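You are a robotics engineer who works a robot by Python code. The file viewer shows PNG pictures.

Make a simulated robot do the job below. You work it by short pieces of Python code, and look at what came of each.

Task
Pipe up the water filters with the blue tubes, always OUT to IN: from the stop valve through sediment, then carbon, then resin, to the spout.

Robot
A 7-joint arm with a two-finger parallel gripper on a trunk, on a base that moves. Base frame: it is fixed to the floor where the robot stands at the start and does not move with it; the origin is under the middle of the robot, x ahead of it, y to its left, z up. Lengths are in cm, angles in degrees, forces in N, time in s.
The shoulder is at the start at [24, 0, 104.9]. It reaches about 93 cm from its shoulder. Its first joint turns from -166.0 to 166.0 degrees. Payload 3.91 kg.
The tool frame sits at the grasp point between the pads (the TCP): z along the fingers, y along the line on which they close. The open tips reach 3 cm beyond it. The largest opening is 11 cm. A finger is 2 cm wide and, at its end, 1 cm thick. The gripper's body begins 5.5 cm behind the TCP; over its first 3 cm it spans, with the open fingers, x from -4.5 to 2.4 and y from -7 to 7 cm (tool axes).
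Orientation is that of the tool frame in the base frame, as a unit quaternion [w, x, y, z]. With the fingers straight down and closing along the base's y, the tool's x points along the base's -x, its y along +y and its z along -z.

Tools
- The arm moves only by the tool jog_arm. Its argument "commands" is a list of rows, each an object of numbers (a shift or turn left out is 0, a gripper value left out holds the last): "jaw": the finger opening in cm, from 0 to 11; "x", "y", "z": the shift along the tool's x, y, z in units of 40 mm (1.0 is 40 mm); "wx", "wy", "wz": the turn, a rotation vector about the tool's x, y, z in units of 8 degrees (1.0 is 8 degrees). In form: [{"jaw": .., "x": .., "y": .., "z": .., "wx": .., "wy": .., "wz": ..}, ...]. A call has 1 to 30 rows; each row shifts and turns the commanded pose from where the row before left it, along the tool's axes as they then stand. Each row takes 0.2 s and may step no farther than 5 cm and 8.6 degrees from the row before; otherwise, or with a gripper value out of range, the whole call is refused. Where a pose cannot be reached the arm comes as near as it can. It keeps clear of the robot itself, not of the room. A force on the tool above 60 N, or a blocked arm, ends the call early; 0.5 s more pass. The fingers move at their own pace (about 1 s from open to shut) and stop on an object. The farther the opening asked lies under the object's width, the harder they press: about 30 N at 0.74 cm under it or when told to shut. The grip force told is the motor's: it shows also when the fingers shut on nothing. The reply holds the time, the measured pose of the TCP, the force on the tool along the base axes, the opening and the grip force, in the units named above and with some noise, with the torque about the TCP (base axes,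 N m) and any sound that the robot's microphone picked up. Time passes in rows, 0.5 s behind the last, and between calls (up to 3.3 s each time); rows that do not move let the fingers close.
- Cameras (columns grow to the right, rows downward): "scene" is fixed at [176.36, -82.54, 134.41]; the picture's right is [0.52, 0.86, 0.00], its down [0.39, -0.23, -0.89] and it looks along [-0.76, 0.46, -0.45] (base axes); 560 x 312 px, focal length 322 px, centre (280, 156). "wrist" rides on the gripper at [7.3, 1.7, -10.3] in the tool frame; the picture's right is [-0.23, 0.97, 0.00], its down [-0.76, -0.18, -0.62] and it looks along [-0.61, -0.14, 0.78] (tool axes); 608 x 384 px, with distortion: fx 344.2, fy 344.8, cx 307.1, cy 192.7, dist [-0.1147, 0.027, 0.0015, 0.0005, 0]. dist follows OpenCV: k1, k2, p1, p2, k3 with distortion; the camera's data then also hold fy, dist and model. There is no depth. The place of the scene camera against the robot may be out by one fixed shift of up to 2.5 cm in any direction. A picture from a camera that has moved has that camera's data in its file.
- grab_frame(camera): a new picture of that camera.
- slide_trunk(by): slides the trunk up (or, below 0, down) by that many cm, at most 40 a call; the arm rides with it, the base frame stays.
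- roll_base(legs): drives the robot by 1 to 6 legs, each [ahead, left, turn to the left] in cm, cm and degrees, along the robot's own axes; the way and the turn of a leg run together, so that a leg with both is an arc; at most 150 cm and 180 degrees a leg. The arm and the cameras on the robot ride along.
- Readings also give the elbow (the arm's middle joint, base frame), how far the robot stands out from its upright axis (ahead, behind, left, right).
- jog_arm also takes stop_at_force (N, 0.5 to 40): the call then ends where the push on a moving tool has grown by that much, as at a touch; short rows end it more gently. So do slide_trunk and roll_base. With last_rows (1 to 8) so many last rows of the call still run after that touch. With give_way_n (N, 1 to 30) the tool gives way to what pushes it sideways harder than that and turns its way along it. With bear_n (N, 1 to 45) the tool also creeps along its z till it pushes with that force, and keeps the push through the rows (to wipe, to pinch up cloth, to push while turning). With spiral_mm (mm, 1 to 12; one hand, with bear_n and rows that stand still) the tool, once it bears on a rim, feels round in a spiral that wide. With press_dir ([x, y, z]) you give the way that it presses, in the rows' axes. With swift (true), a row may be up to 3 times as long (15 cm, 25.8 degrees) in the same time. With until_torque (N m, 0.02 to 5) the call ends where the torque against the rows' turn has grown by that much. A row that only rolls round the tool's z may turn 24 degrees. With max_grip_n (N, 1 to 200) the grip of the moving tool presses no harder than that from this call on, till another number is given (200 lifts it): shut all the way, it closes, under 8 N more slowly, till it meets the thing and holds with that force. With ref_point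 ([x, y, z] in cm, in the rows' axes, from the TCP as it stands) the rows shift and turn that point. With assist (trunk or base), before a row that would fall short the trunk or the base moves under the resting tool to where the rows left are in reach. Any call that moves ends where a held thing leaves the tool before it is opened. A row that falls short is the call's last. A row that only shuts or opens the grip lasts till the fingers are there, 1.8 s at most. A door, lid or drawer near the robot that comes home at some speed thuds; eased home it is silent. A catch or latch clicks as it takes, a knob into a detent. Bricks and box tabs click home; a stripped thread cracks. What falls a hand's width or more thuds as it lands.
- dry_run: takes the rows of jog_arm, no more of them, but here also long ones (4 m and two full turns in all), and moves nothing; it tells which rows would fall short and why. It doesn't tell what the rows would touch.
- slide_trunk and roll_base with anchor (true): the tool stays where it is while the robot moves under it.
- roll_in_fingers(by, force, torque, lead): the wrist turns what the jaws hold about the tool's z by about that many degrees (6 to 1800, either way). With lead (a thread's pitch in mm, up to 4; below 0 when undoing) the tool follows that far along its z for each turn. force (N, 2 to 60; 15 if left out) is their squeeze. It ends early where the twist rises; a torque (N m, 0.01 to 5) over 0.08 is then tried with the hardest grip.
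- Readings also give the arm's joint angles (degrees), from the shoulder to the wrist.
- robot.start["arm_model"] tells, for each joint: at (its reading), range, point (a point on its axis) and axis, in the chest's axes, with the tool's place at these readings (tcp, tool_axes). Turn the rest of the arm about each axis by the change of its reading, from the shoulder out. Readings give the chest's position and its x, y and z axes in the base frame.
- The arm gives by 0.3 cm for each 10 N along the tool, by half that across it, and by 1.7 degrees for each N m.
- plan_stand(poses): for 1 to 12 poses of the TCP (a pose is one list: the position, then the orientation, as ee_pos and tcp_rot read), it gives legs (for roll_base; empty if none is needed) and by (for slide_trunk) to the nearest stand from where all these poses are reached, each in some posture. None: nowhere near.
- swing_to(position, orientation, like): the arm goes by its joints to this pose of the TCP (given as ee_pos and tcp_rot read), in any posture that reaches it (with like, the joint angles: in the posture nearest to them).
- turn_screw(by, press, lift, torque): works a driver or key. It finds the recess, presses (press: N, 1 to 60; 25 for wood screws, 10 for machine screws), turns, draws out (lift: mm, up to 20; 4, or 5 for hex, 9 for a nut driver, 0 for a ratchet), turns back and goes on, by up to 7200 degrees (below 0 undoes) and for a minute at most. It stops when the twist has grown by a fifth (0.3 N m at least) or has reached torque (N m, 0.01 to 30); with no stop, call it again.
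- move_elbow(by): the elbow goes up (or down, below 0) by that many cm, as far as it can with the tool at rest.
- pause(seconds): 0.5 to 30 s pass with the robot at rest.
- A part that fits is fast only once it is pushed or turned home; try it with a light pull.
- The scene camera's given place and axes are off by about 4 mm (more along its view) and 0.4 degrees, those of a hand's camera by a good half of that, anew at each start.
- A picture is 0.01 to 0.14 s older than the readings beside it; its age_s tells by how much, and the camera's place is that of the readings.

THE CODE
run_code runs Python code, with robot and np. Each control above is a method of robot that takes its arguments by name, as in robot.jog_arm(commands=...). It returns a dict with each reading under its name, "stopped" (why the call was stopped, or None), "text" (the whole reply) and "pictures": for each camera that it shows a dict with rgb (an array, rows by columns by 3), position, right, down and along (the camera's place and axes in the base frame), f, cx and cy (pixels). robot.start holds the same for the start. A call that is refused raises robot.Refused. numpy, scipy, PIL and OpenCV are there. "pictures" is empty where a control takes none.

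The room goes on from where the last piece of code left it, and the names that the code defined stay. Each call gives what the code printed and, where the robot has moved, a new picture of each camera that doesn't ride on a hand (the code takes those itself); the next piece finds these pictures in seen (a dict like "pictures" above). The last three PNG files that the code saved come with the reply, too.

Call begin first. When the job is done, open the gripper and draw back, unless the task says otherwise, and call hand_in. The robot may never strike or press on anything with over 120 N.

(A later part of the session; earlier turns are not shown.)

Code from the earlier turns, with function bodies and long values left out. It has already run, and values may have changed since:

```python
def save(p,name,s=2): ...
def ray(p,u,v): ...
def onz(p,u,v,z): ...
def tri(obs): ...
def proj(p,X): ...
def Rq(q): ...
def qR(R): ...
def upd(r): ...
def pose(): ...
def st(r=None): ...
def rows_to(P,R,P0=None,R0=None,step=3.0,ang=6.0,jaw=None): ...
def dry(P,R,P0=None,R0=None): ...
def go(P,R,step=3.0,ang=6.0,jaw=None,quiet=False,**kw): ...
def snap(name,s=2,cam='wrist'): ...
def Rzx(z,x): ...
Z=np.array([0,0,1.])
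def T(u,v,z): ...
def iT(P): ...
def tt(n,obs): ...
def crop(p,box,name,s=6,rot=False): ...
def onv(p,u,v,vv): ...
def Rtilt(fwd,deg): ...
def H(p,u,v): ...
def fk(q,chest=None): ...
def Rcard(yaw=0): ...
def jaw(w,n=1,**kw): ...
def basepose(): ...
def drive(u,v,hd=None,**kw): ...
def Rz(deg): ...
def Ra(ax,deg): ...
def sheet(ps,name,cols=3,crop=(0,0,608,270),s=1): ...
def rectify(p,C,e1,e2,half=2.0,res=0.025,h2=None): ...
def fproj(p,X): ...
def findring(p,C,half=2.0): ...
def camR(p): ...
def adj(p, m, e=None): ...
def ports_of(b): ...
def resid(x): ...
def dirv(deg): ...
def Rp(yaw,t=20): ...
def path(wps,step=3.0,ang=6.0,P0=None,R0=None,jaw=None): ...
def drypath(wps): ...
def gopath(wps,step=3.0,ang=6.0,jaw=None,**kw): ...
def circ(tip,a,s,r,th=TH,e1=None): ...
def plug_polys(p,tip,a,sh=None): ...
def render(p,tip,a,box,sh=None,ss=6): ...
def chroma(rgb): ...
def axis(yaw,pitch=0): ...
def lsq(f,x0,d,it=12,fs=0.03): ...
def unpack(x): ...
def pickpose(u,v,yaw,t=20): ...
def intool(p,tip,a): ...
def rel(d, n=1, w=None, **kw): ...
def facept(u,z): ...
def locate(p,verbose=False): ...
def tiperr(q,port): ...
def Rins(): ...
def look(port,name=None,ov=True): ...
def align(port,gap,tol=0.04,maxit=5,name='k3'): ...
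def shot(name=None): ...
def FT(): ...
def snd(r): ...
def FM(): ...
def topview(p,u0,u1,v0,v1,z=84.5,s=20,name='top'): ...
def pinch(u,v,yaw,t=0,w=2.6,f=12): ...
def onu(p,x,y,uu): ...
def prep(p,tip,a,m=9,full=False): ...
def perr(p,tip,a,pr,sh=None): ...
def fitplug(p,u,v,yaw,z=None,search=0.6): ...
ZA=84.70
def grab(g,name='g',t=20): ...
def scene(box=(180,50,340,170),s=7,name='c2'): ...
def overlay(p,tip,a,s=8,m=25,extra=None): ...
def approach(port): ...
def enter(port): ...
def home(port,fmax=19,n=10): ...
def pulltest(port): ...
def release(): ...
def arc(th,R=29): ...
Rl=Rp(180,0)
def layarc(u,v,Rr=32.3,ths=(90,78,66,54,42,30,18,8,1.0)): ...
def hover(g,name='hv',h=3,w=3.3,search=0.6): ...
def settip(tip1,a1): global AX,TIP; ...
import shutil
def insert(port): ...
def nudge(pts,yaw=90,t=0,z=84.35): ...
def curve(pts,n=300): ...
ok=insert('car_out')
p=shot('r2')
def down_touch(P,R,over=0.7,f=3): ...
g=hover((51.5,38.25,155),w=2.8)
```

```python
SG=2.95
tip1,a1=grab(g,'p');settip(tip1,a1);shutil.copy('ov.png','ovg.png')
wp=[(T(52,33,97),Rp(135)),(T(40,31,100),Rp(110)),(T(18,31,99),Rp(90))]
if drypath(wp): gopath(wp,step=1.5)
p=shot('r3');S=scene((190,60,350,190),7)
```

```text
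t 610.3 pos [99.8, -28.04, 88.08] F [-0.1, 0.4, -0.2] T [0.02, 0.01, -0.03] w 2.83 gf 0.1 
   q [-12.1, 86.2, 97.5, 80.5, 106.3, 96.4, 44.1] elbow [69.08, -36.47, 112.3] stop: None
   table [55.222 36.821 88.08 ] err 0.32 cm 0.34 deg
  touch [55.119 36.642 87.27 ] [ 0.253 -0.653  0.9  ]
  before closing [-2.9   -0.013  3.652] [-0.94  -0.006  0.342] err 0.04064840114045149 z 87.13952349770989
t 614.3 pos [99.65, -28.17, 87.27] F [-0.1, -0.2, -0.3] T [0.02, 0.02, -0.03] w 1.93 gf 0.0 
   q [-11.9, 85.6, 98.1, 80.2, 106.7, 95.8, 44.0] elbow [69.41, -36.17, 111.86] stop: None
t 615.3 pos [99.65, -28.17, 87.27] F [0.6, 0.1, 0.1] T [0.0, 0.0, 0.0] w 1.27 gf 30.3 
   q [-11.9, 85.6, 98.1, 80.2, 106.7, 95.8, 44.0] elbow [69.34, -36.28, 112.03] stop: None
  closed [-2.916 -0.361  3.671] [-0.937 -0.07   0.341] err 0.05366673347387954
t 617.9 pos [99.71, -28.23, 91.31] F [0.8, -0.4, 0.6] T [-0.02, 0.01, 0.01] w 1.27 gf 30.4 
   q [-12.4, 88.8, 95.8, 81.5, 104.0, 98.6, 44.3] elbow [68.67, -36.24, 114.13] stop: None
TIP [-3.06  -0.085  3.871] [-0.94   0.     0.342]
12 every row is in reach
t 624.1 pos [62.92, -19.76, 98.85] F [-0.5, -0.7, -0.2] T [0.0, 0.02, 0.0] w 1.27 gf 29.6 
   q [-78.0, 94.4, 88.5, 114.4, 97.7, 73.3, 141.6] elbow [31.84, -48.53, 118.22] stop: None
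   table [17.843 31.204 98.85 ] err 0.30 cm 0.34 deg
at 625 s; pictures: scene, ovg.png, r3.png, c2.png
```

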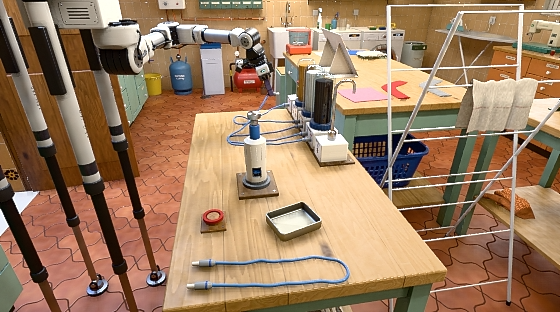

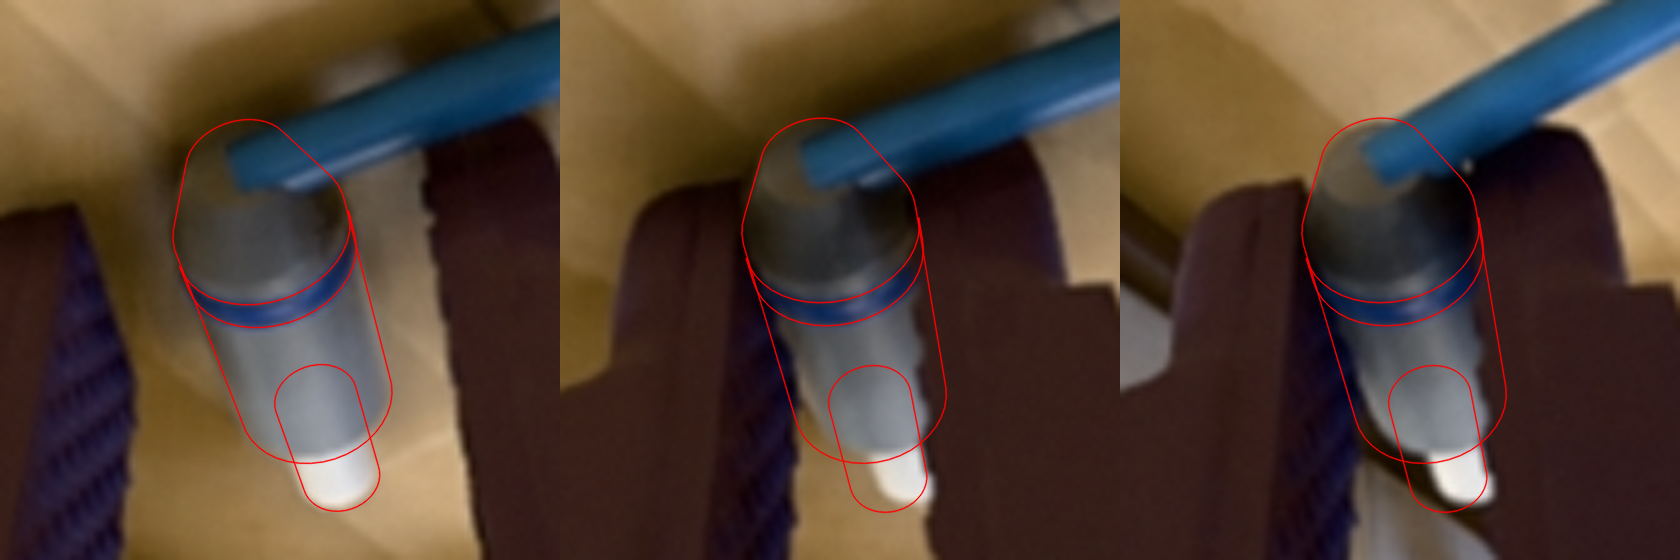

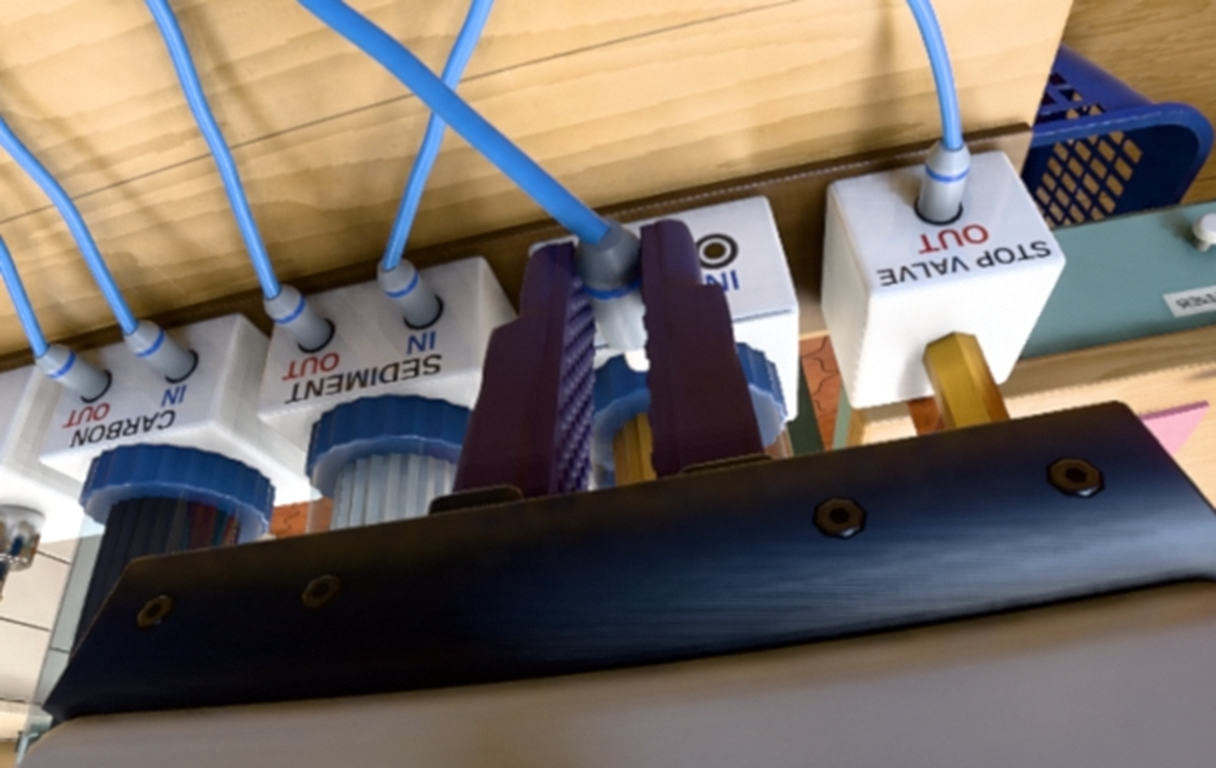

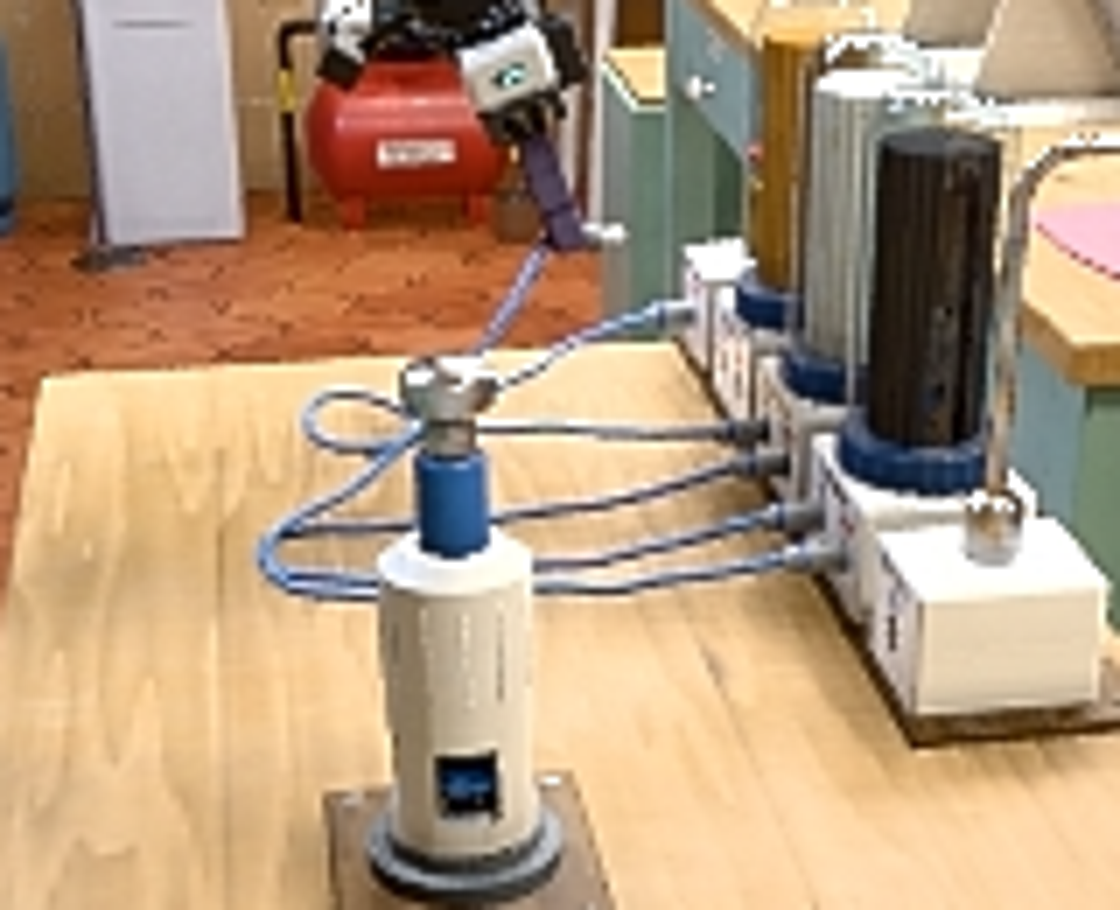

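```python
q,e=approach('res_in')
```

```text
t 626.6 pos [62.44, -14.12, 89.93] F [-0.4, 0.4, -0.6] T [-0.03, 0.0, -0.03] w 1.27 gf 29.7 
   q [-72.2, 87.9, 97.0, 102.0, 104.5, 66.3, 146.9] elbow [34.26, -45.87, 113.04] stop: None
   table [15.356 36.289 89.93 ] err 0.11 cm 0.14 deg
  locate: n 3 shift [-0.06   0.011  0.04   0.018  0.063 -0.03 ] rms px 0.04
  tip-port (u,v,z) [ 0.112 -1.565  0.01 ] angles [-0.019  0.214] F [0.5, -0.5, -1.0]
  locate: n 3 shift [ 0.097 -0.07  -0.013  0.002  0.005 -0.003] rms px 0.03
  tip-port (u,v,z) [-0.    -0.446 -0.014] angles [0.001 0.261] F [0.2, 0.6, -0.1]
at 629 s; pictures: scene, al.png, ov.png
```

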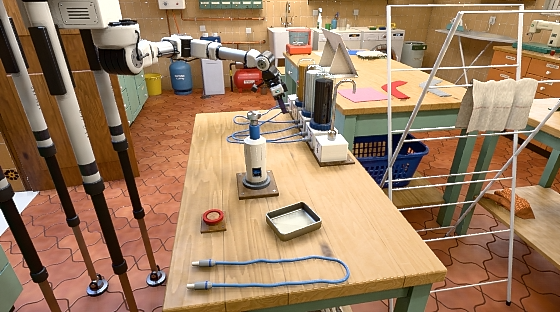

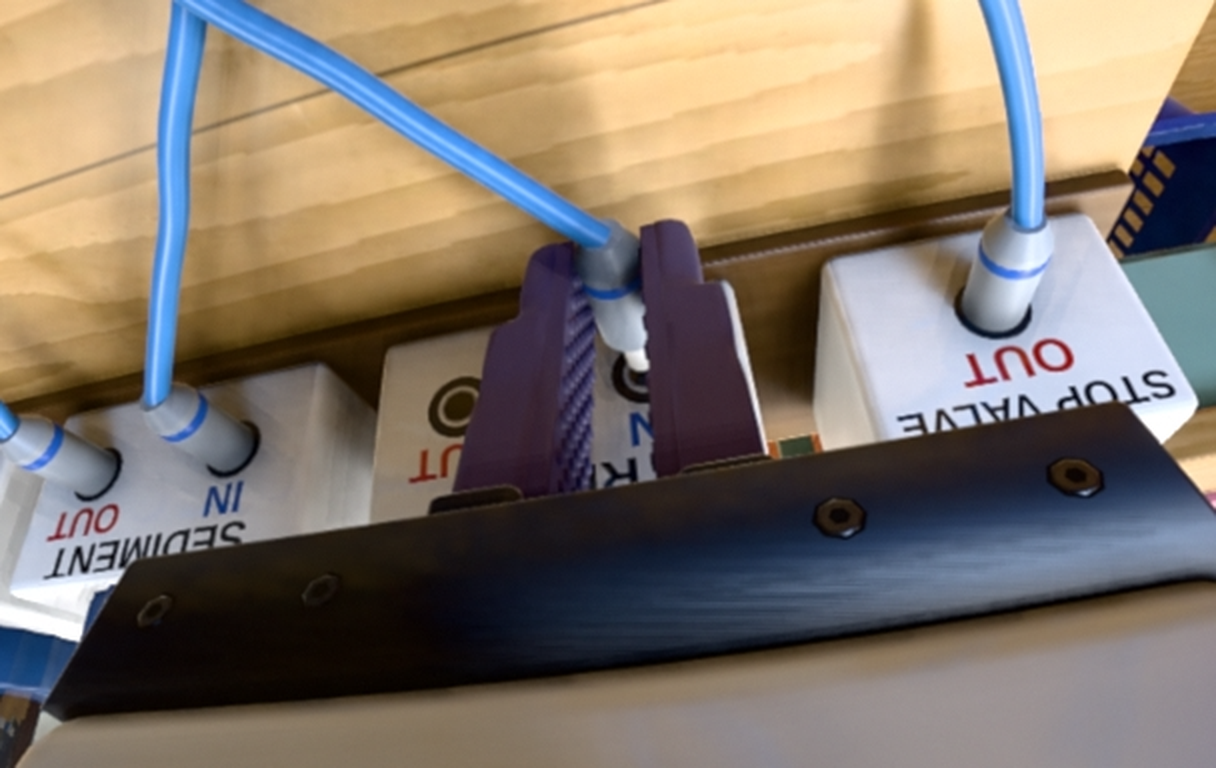

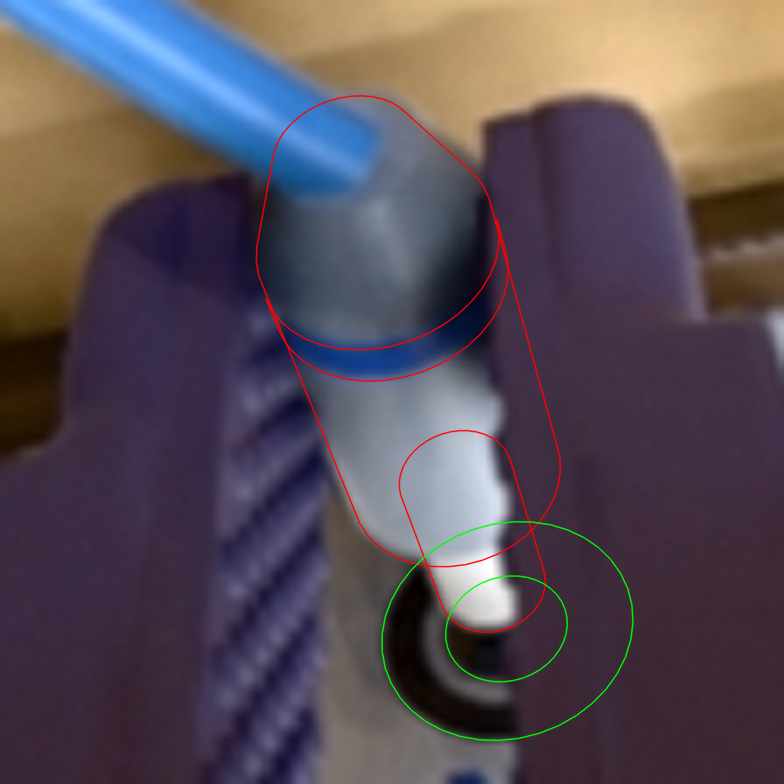

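```python
ok=insert('res_in')
if ok:
    release();gopath([(T(32,17,116),Rp(90,-10))],jaw=11);p=shot('r5');topview(p,0,65,3,45,85,20)
```

```text
stop: False [ 0.012 -4.178  1.5  ]
  locate: n 9 shift [ 0.001 -0.096 -0.028  0.022  0.037 -0.071] rms px 0.06
  tip-port (u,v,z) [0.013 0.54  0.019] angles [-0.027  0.215] F [-1.9, -3.3, 1.4]
0 [-0.407 -3.376  0.7  ] [0.012 0.817 0.02 ] [] None
1 [-0.633 -7.217  1.4  ] [0.014 0.976 0.022] [] None
2 [ 0.861 -9.963  2.5  ] [0.015 1.09  0.021] [] None
3 [ 0.463 -8.937  1.2  ] [0.012 1.37  0.017] [] None
4 [  0.694 -11.744   0.8  ] [0.013 1.543 0.014] ['heard: snap'] None
5 [  0.824 -17.056  -0.9  ] [0.011 1.545 0.009] [] None
snap heard
  unloaded [ 0.223 -0.021 -0.8  ]
  pull [-0.109  5.535 -0.1  ] [0.012 1.548 0.025]
  relaxed [-0.145  0.373  0.5  ]
  locate: n 8 shift [ 0.027 -0.018 -0.086  0.018  0.054  0.072] rms px 0.06
  tip-port (u,v,z) [0.008 1.55  0.019] angles [0.163 0.024] F [-0.5, -0.1, 0.0]
HELD
t 646.6 pos [63.53, -11.2, 90.0] F [0.2, -0.6, 0.4] T [0.02, -0.01, 0.0] w 2.77 gf 0.0 
   q [-67.8, 87.8, 96.6, 95.2, 102.8, 66.0, 149.6] elbow [36.24, -43.89, 113.52] stop: None
t 649.3 pos [60.89, -17.73, 104.08] F [-1.1, -0.1, 0.3] T [-0.01, 0.0, 0.03] w 2.77 gf 0.1 
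   q [-78.4, 98.8, 84.4, 108.8, 90.3, 75.2, 147.8] elbow [32.17, -49.11, 121.13] stop: None
   table [ 15.217  32.363 104.08 ] err 0.13 cm 0.23 deg
t 651.5 pos [71.03, -38.29, 115.93] F [-0.5, 0.0, -0.4] T [0.0, -0.03, -0.02] w 11.03 gf 0.1 
   q [-68.6, 114.1, 71.1, 117.8, 51.9, 99.7, 124.4] elbow [38.42, -46.54, 131.6] stop: None
   table [ 32.105  16.861 115.93 ] err 0.19 cm 0.36 deg
at 652 s; pictures: scene, ov.png, r5.png, top.png
```

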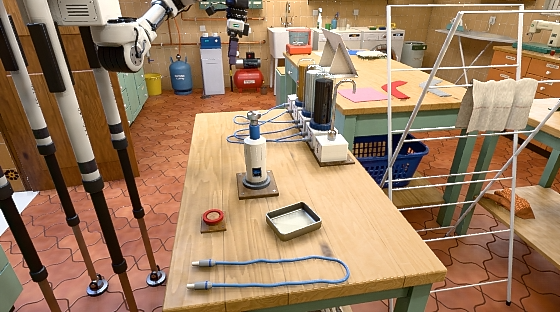

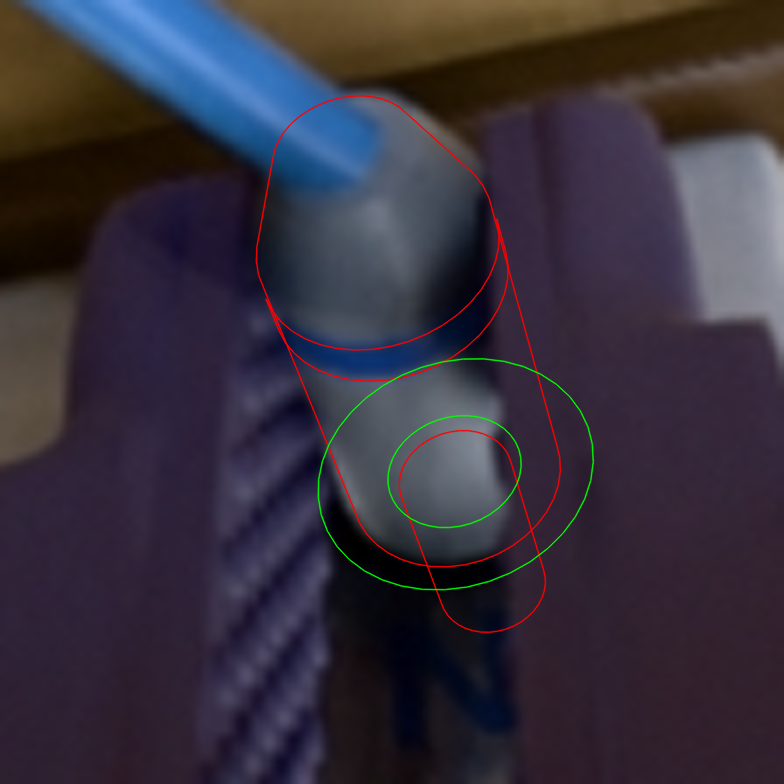

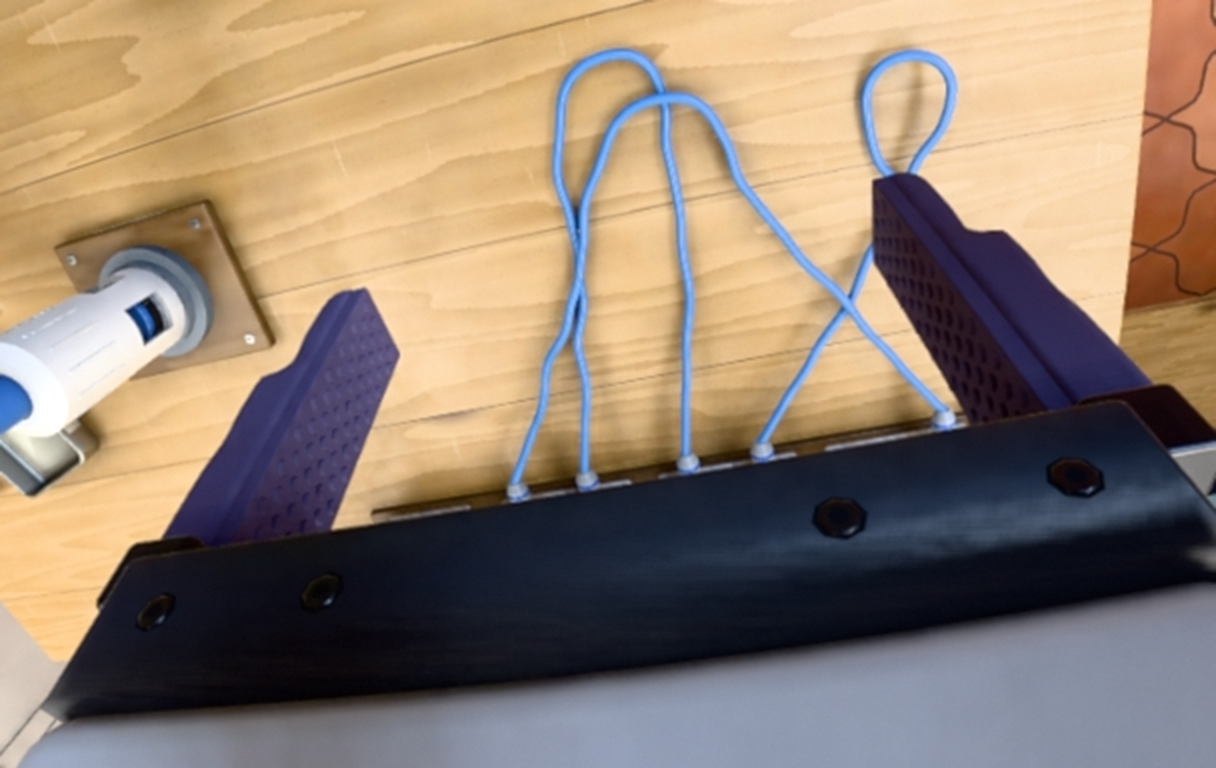

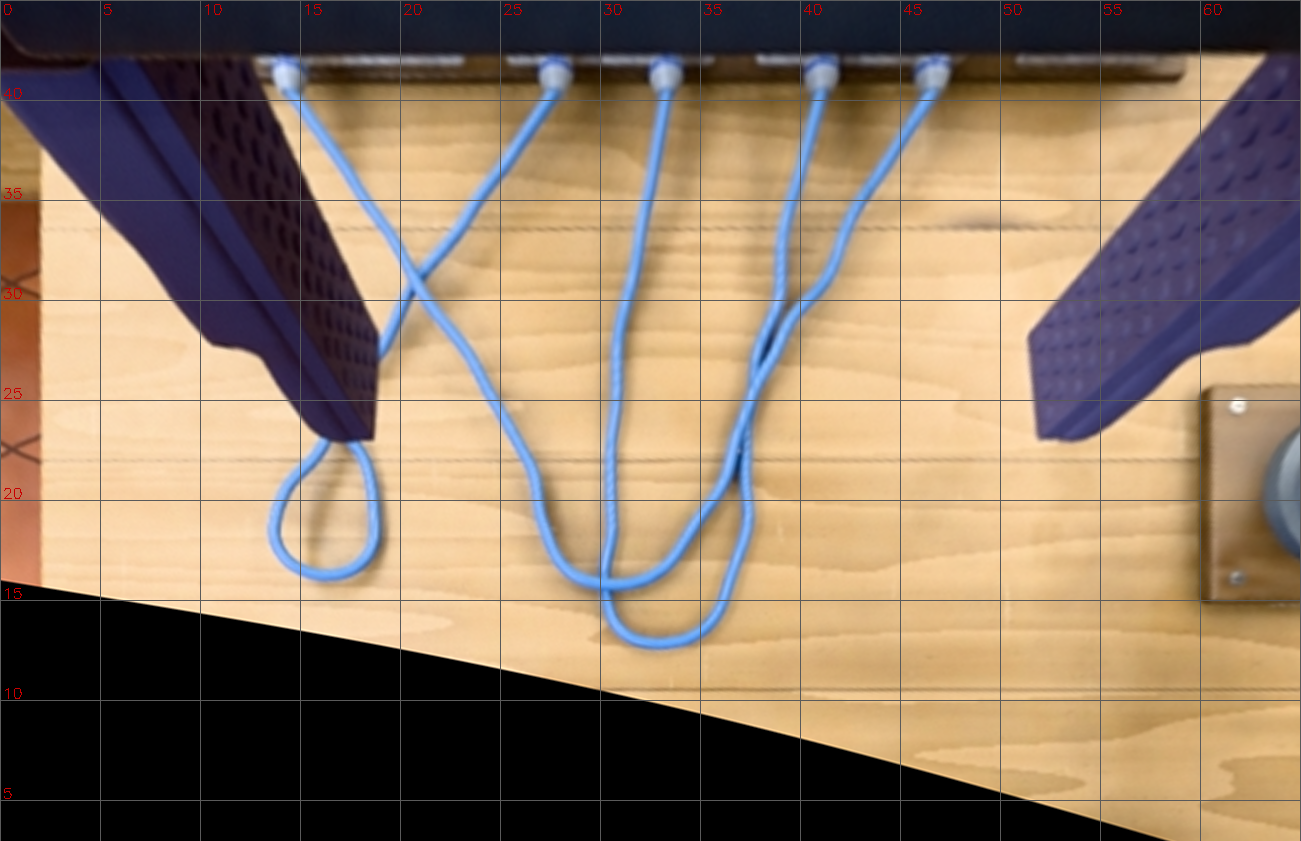

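```python
gopath([(T(34,24,122),Rp(120,0))])
drive(99,-41,90)
gopath([(T(102,33,105),Rp(180,0)),(T(102.5,35,92),Rp(180,0))],jaw=2.6);p=shot('s1');topview(p,92,106,26,40,84.3,55)
```

```text
t 653.6 pos [75.36, -32.32, 122.17] F [-0.1, 0.7, -0.1] T [0.05, 0.02, 0.0] w 11.03 gf 0.0 
   q [-60.2, 115.9, 67.8, 104.6, 58.3, 102.2, 96.6] elbow [42.48, -44.4, 132.91] stop: None
   table [ 33.983  23.993 122.17 ] err 0.17 cm 0.46 deg
base [ 98.9 -41.6  90.3] tcp [ 99.157  24.399 122.19 ] stands out [70.9, 34.0, 34.0, 34.0]
t 662.5 pos [143.3, -46.92, 91.93] F [0.0, -0.6, -0.3] T [0.0, 0.04, -0.03] w 2.56 gf 0.0 
   q [-43.9, 96.5, 101.1, 97.5, 84.4, 78.4, 37.6] elbow [110.36, -60.05, 119.48] stop: None
   table [102.605  34.95   91.93 ] err 0.14 cm 0.57 deg
at 663 s; pictures: scene, s1.png, top.png
```

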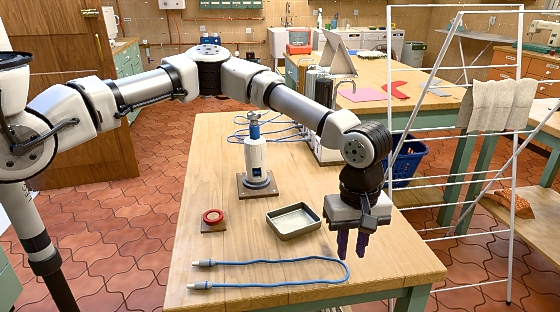

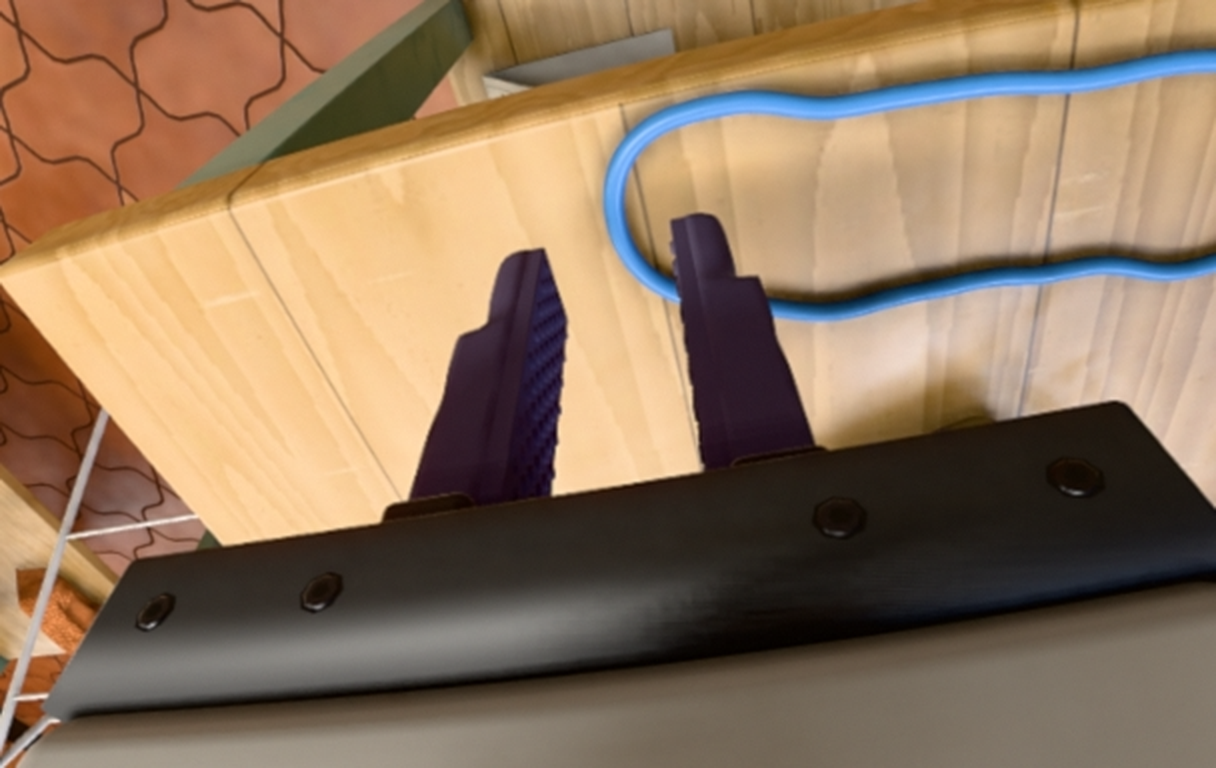

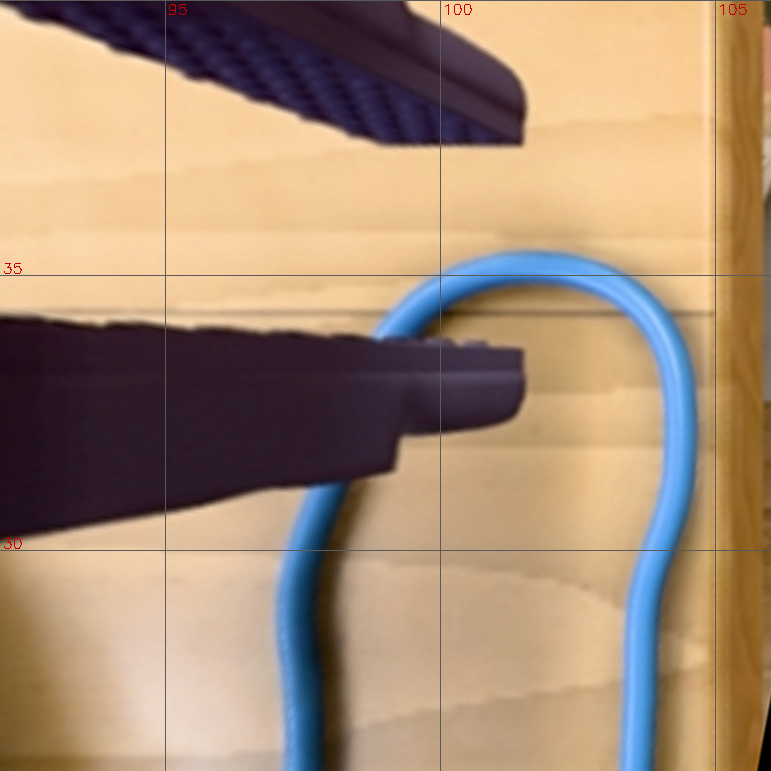

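```python
pinch(101.6,35.1,180,f=16)
gopath([(T(101,33.5,95),Rl),(T(100,28,106),Rl),(T(99.5,21,117),Rl),(T(99.5,21,124.5),Rl),(T(97,33.5,125),Rl)],step=1.2)
upd(robot.pause(seconds=1.5));S=scene((230,0,430,290),4)
```

```text
t 663.5 pos [142.52, -46.48, 89.96] F [0.2, -1.1, 0.3] T [-0.01, 0.01, -0.03] w 2.56 gf 0.0 
   q [-44.6, 95.2, 102.7, 97.4, 86.3, 76.6, 38.2] elbow [109.97, -60.37, 118.64] stop: None
   table [101.719  35.078  89.96 ] err 0.12 cm 0.36 deg
t 664.8 pos [142.37, -46.32, 87.69] F [0.1, -0.1, 0.1] T [0.01, -0.01, -0.02] w 2.56 gf 0.1 
   q [-43.9, 93.6, 104.6, 96.6, 88.3, 75.1, 38.0] elbow [110.05, -59.79, 117.24] stop: None
   table [101.521  35.173  87.69 ] err 0.11 cm 0.26 deg
  touch [101.554  35.089  87.13 ] [-0.409 -0.051  0.3  ]
t 669.8 pos [142.4, -46.44, 87.13] F [0.8, -1.0, -0.9] T [0.0, -0.02, 0.01] w 0.56 gf 15.7 
   q [-43.8, 93.1, 105.2, 96.3, 88.8, 74.6, 38.0] elbow [110.3, -59.94, 117.03] stop: None
t 680.6 pos [137.66, -46.22, 125.05] F [-0.9, -0.4, -0.4] T [0.0, 0.04, 0.02] w 0.55 gf 15.1 
   q [-48.9, 116.5, 73.8, 82.2, 64.8, 108.0, 48.9] elbow [109.27, -64.63, 132.94] stop: None
   table [ 97.094  33.563 125.05 ] err 0.12 cm 0.28 deg
at 682 s; pictures: scene, c2.png
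```

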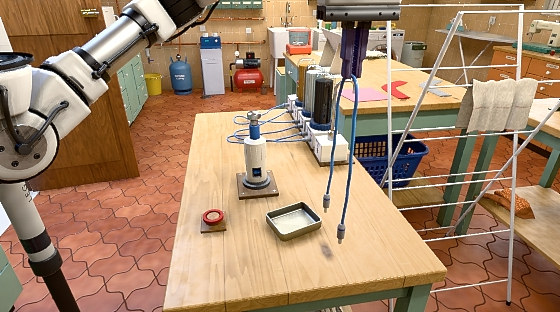

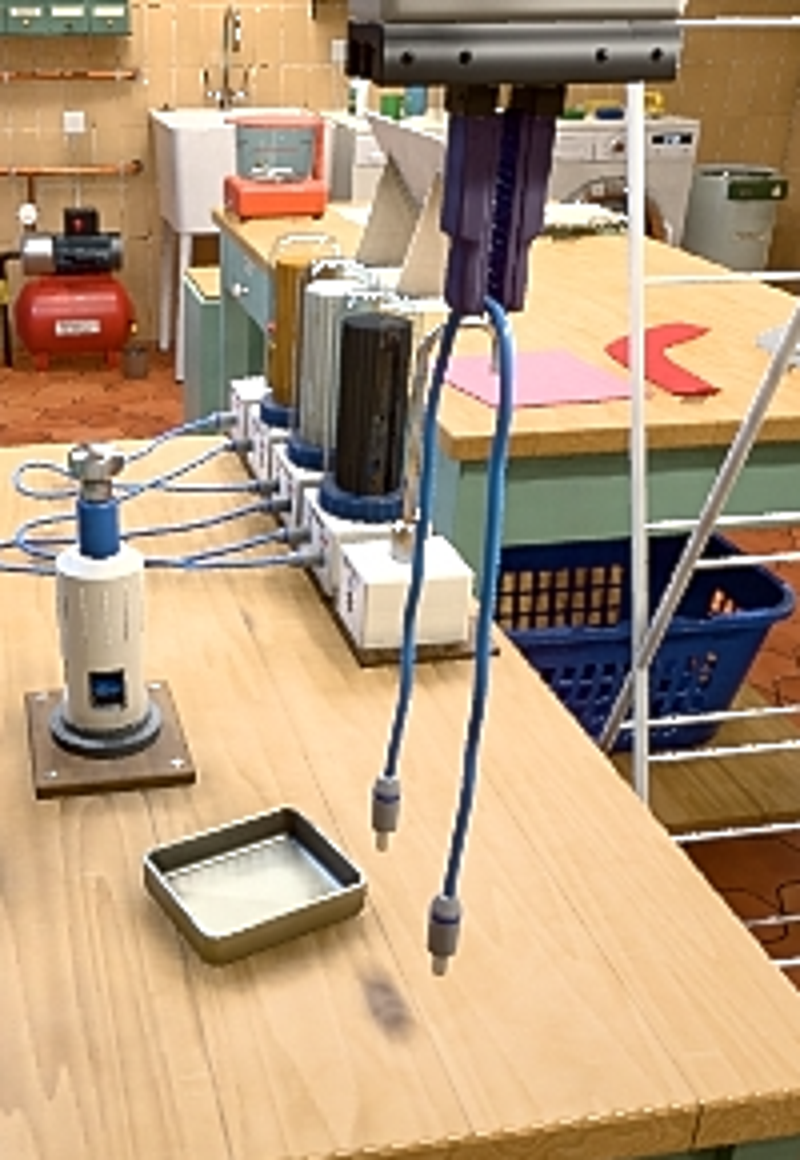

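```python
print(onu(S,230+381/4-.5,850/4-.5,92.5),onu(S,230+438/4-.5,975/4-.5,101))
gopath([(T(90,37,126.5),Rl)],step=1)
drive(88,-41.6)
gopath([(T(70,35,126),Rl)],step=1)
S=scene((230,0,410,230),4)
```

```text
[92.5   32.806 92.29 ] [101.     33.163  91.067]
t 684.6 pos [132.38, -40.46, 126.42] F [-0.9, -0.2, -1.0] T [-0.04, -0.04, 0.02] w 0.55 gf 15.5 
   q [-48.5, 116.3, 75.7, 69.4, 69.0, 111.2, 61.9] elbow [109.25, -64.68, 132.37] stop: None
   table [ 90.088  37.024 126.42 ] err 0.12 cm 0.26 deg
base [ 87.9 -41.3  89.9] tcp [ 79.176  37.06  126.41 ] stands out [84.1, 34.0, 34.0, 34.0]
t 689.5 pos [112.85, -35.15, 125.93] F [0.1, 0.1, -0.4] T [0.0, 0.02, 0.01] w 0.55 gf 15.8 
   q [-57.7, 114.7, 74.5, 69.1, 70.9, 112.2, 71.4] elbow [94.17, -62.34, 131.84] stop: None
   table [ 69.96   34.912 125.93 ] err 0.12 cm 0.00 deg
at 690 s; pictures: scene, c2.png
```

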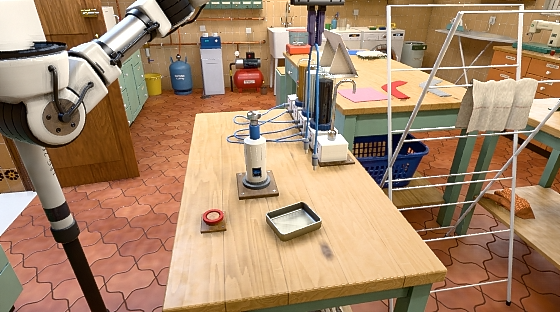

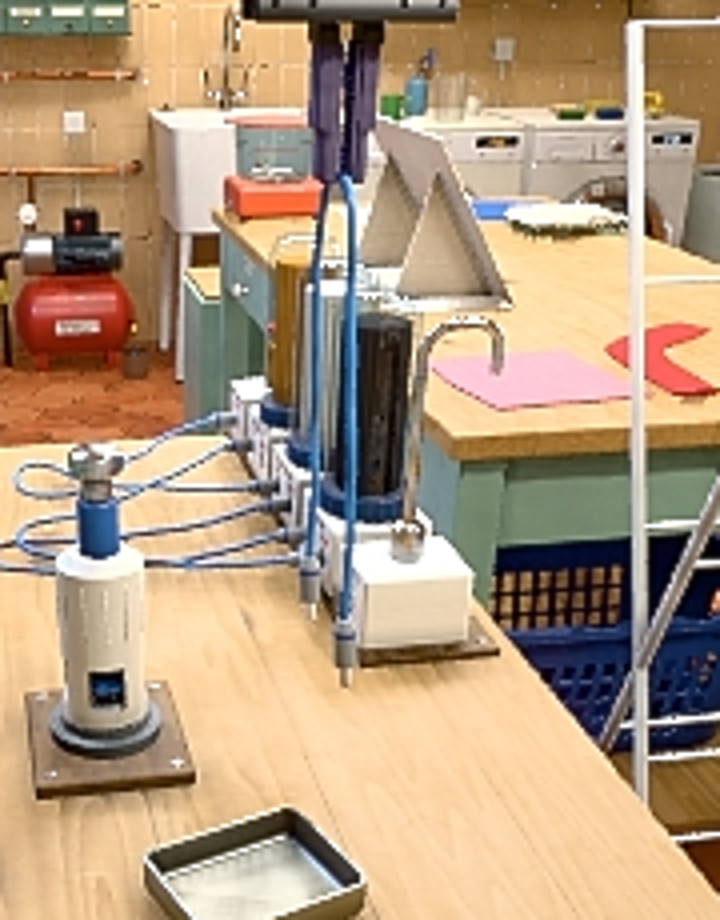

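```python
drive(70,-41.5)
drive(71,-44.5,anchor=True)
wp=layarc(52,37.5,Rr=31.3);wp[-1]=(T(52,6.2,87.25),Rl)
assert drypath(wp)
gopath(wp,step=1.2)
jaw(0,3,max_grip_n=2);jaw(1.2,2,max_grip_n=200)
S=scene((190,90,370,200),6,'c2');p=shot('s2')
```

```text
base [ 70.4 -41.6  89.9] tcp [ 52.243  34.851 125.93 ] stands out [82.0, 34.0, 34.0, 34.0]
base [ 71.1 -44.4  90.1] tcp [ 52.267  34.871 125.92 ] stands out [84.9, 34.0, 34.0, 34.0]
17 every row is in reach
t 707.0 pos [85.78, -55.42, 87.21] F [0.6, -0.7, -0.7] T [-0.01, -0.01, 0.01] w 0.55 gf 15.8 
   q [-102.8, 88.9, 104.9, 135.5, 101.4, 80.5, 56.2] elbow [58.55, -78.68, 114.57] stop: None
   table [52.052  6.224 87.21 ] err 0.07 cm 0.16 deg
t 707.8 pos [85.74, -55.42, 87.28] F [0.2, -0.3, 0.2] T [-0.01, 0.03, -0.02] w 0.61 gf 3.5 
   q [-102.9, 89.0, 104.9, 135.6, 101.4, 80.5, 56.2] elbow [58.93, -78.92, 114.59] stop: None
t 708.8 pos [85.74, -55.42, 87.27] F [0.7, 0.8, 0.2] T [0.02, -0.02, -0.01] w 1.21 gf 0.1 
   q [-102.9, 89.0, 104.9, 135.6, 101.4, 80.5, 56.2] elbow [58.93, -78.92, 114.59] stop: None
at 709 s; pictures: scene, c2.png, s2.png
```

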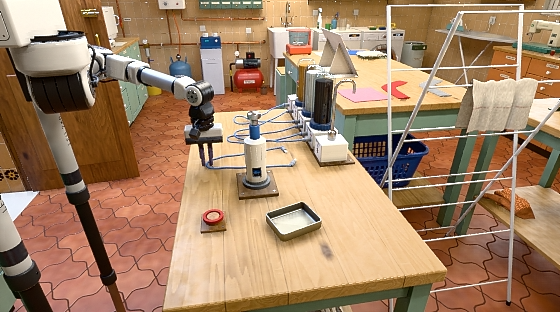

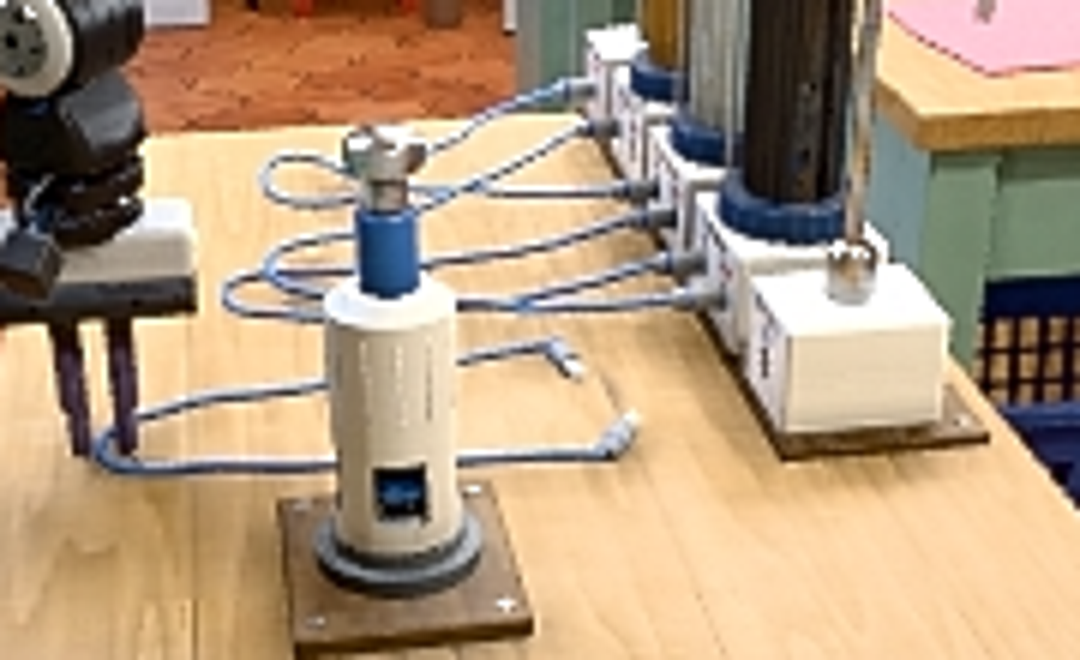

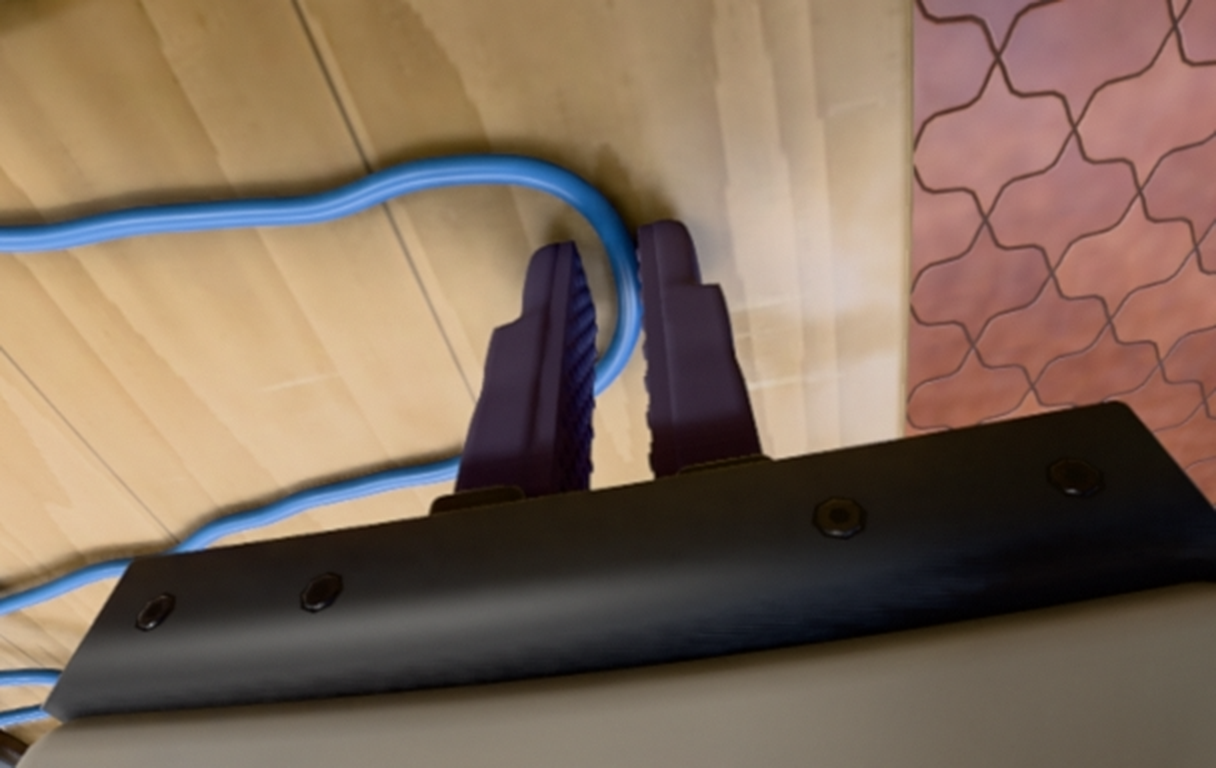

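```python
wp=[(T(52,6.0,87.2),Rl),(T(51.5,1.8,87.2),Rl)]
assert drypath(wp)
gopath(wp,step=0.5,stop_at_force=5);jaw(2.4)
P,R=pose();gopath([(P+6*Z,R),(T(49,12,100),Rp(135,0)),(T(49,22,100),Rp(95,5))],ang=8,jaw=None);jaw(9);p=shot('s3');topview(p,38,66,20,44,ZA,32);
```

```text
2 every row is in reach
t 711.8 pos [83.68, -59.31, 87.21] F [-0.6, -0.1, 0.8] T [0.03, -0.02, 0.03] w 1.21 gf 0.1 
   q [-111.0, 88.7, 108.1, 140.4, 104.9, 79.7, 59.0] elbow [58.01, -83.77, 115.03] stop: None
   table [51.501  1.838 87.21 ] err 0.04 cm 0.16 deg
t 713.4 pos [83.66, -59.33, 87.21] F [-0.1, 0.8, -0.5] T [-0.03, 0.0, -0.02] w 2.43 gf 0.1 
   q [-111.0, 88.7, 108.1, 140.4, 104.9, 79.7, 58.6] elbow [58.01, -83.77, 115.03] stop: None
t 717.1 pos [88.52, -39.77, 99.96] F [-0.1, -0.3, 0.7] T [-0.01, -0.01, -0.03] w 2.43 gf 0.0 
   q [-84.6, 94.3, 87.1, 111.9, 87.8, 86.7, 147.6] elbow [63.23, -67.82, 119.29] stop: None
   table [48.947 21.806 99.96 ] err 0.20 cm 0.47 deg
t 718.3 pos [88.52, -39.76, 99.95] F [-0.3, -1.0, 0.6] T [0.0, 0.0, 0.01] w 8.94 gf 0.1 
   q [-84.6, 94.3, 87.1, 111.9, 87.8, 86.7, 147.6] elbow [63.23, -67.82, 119.29] stop: None
at 719 s; pictures: scene, s3.png, top.png
```

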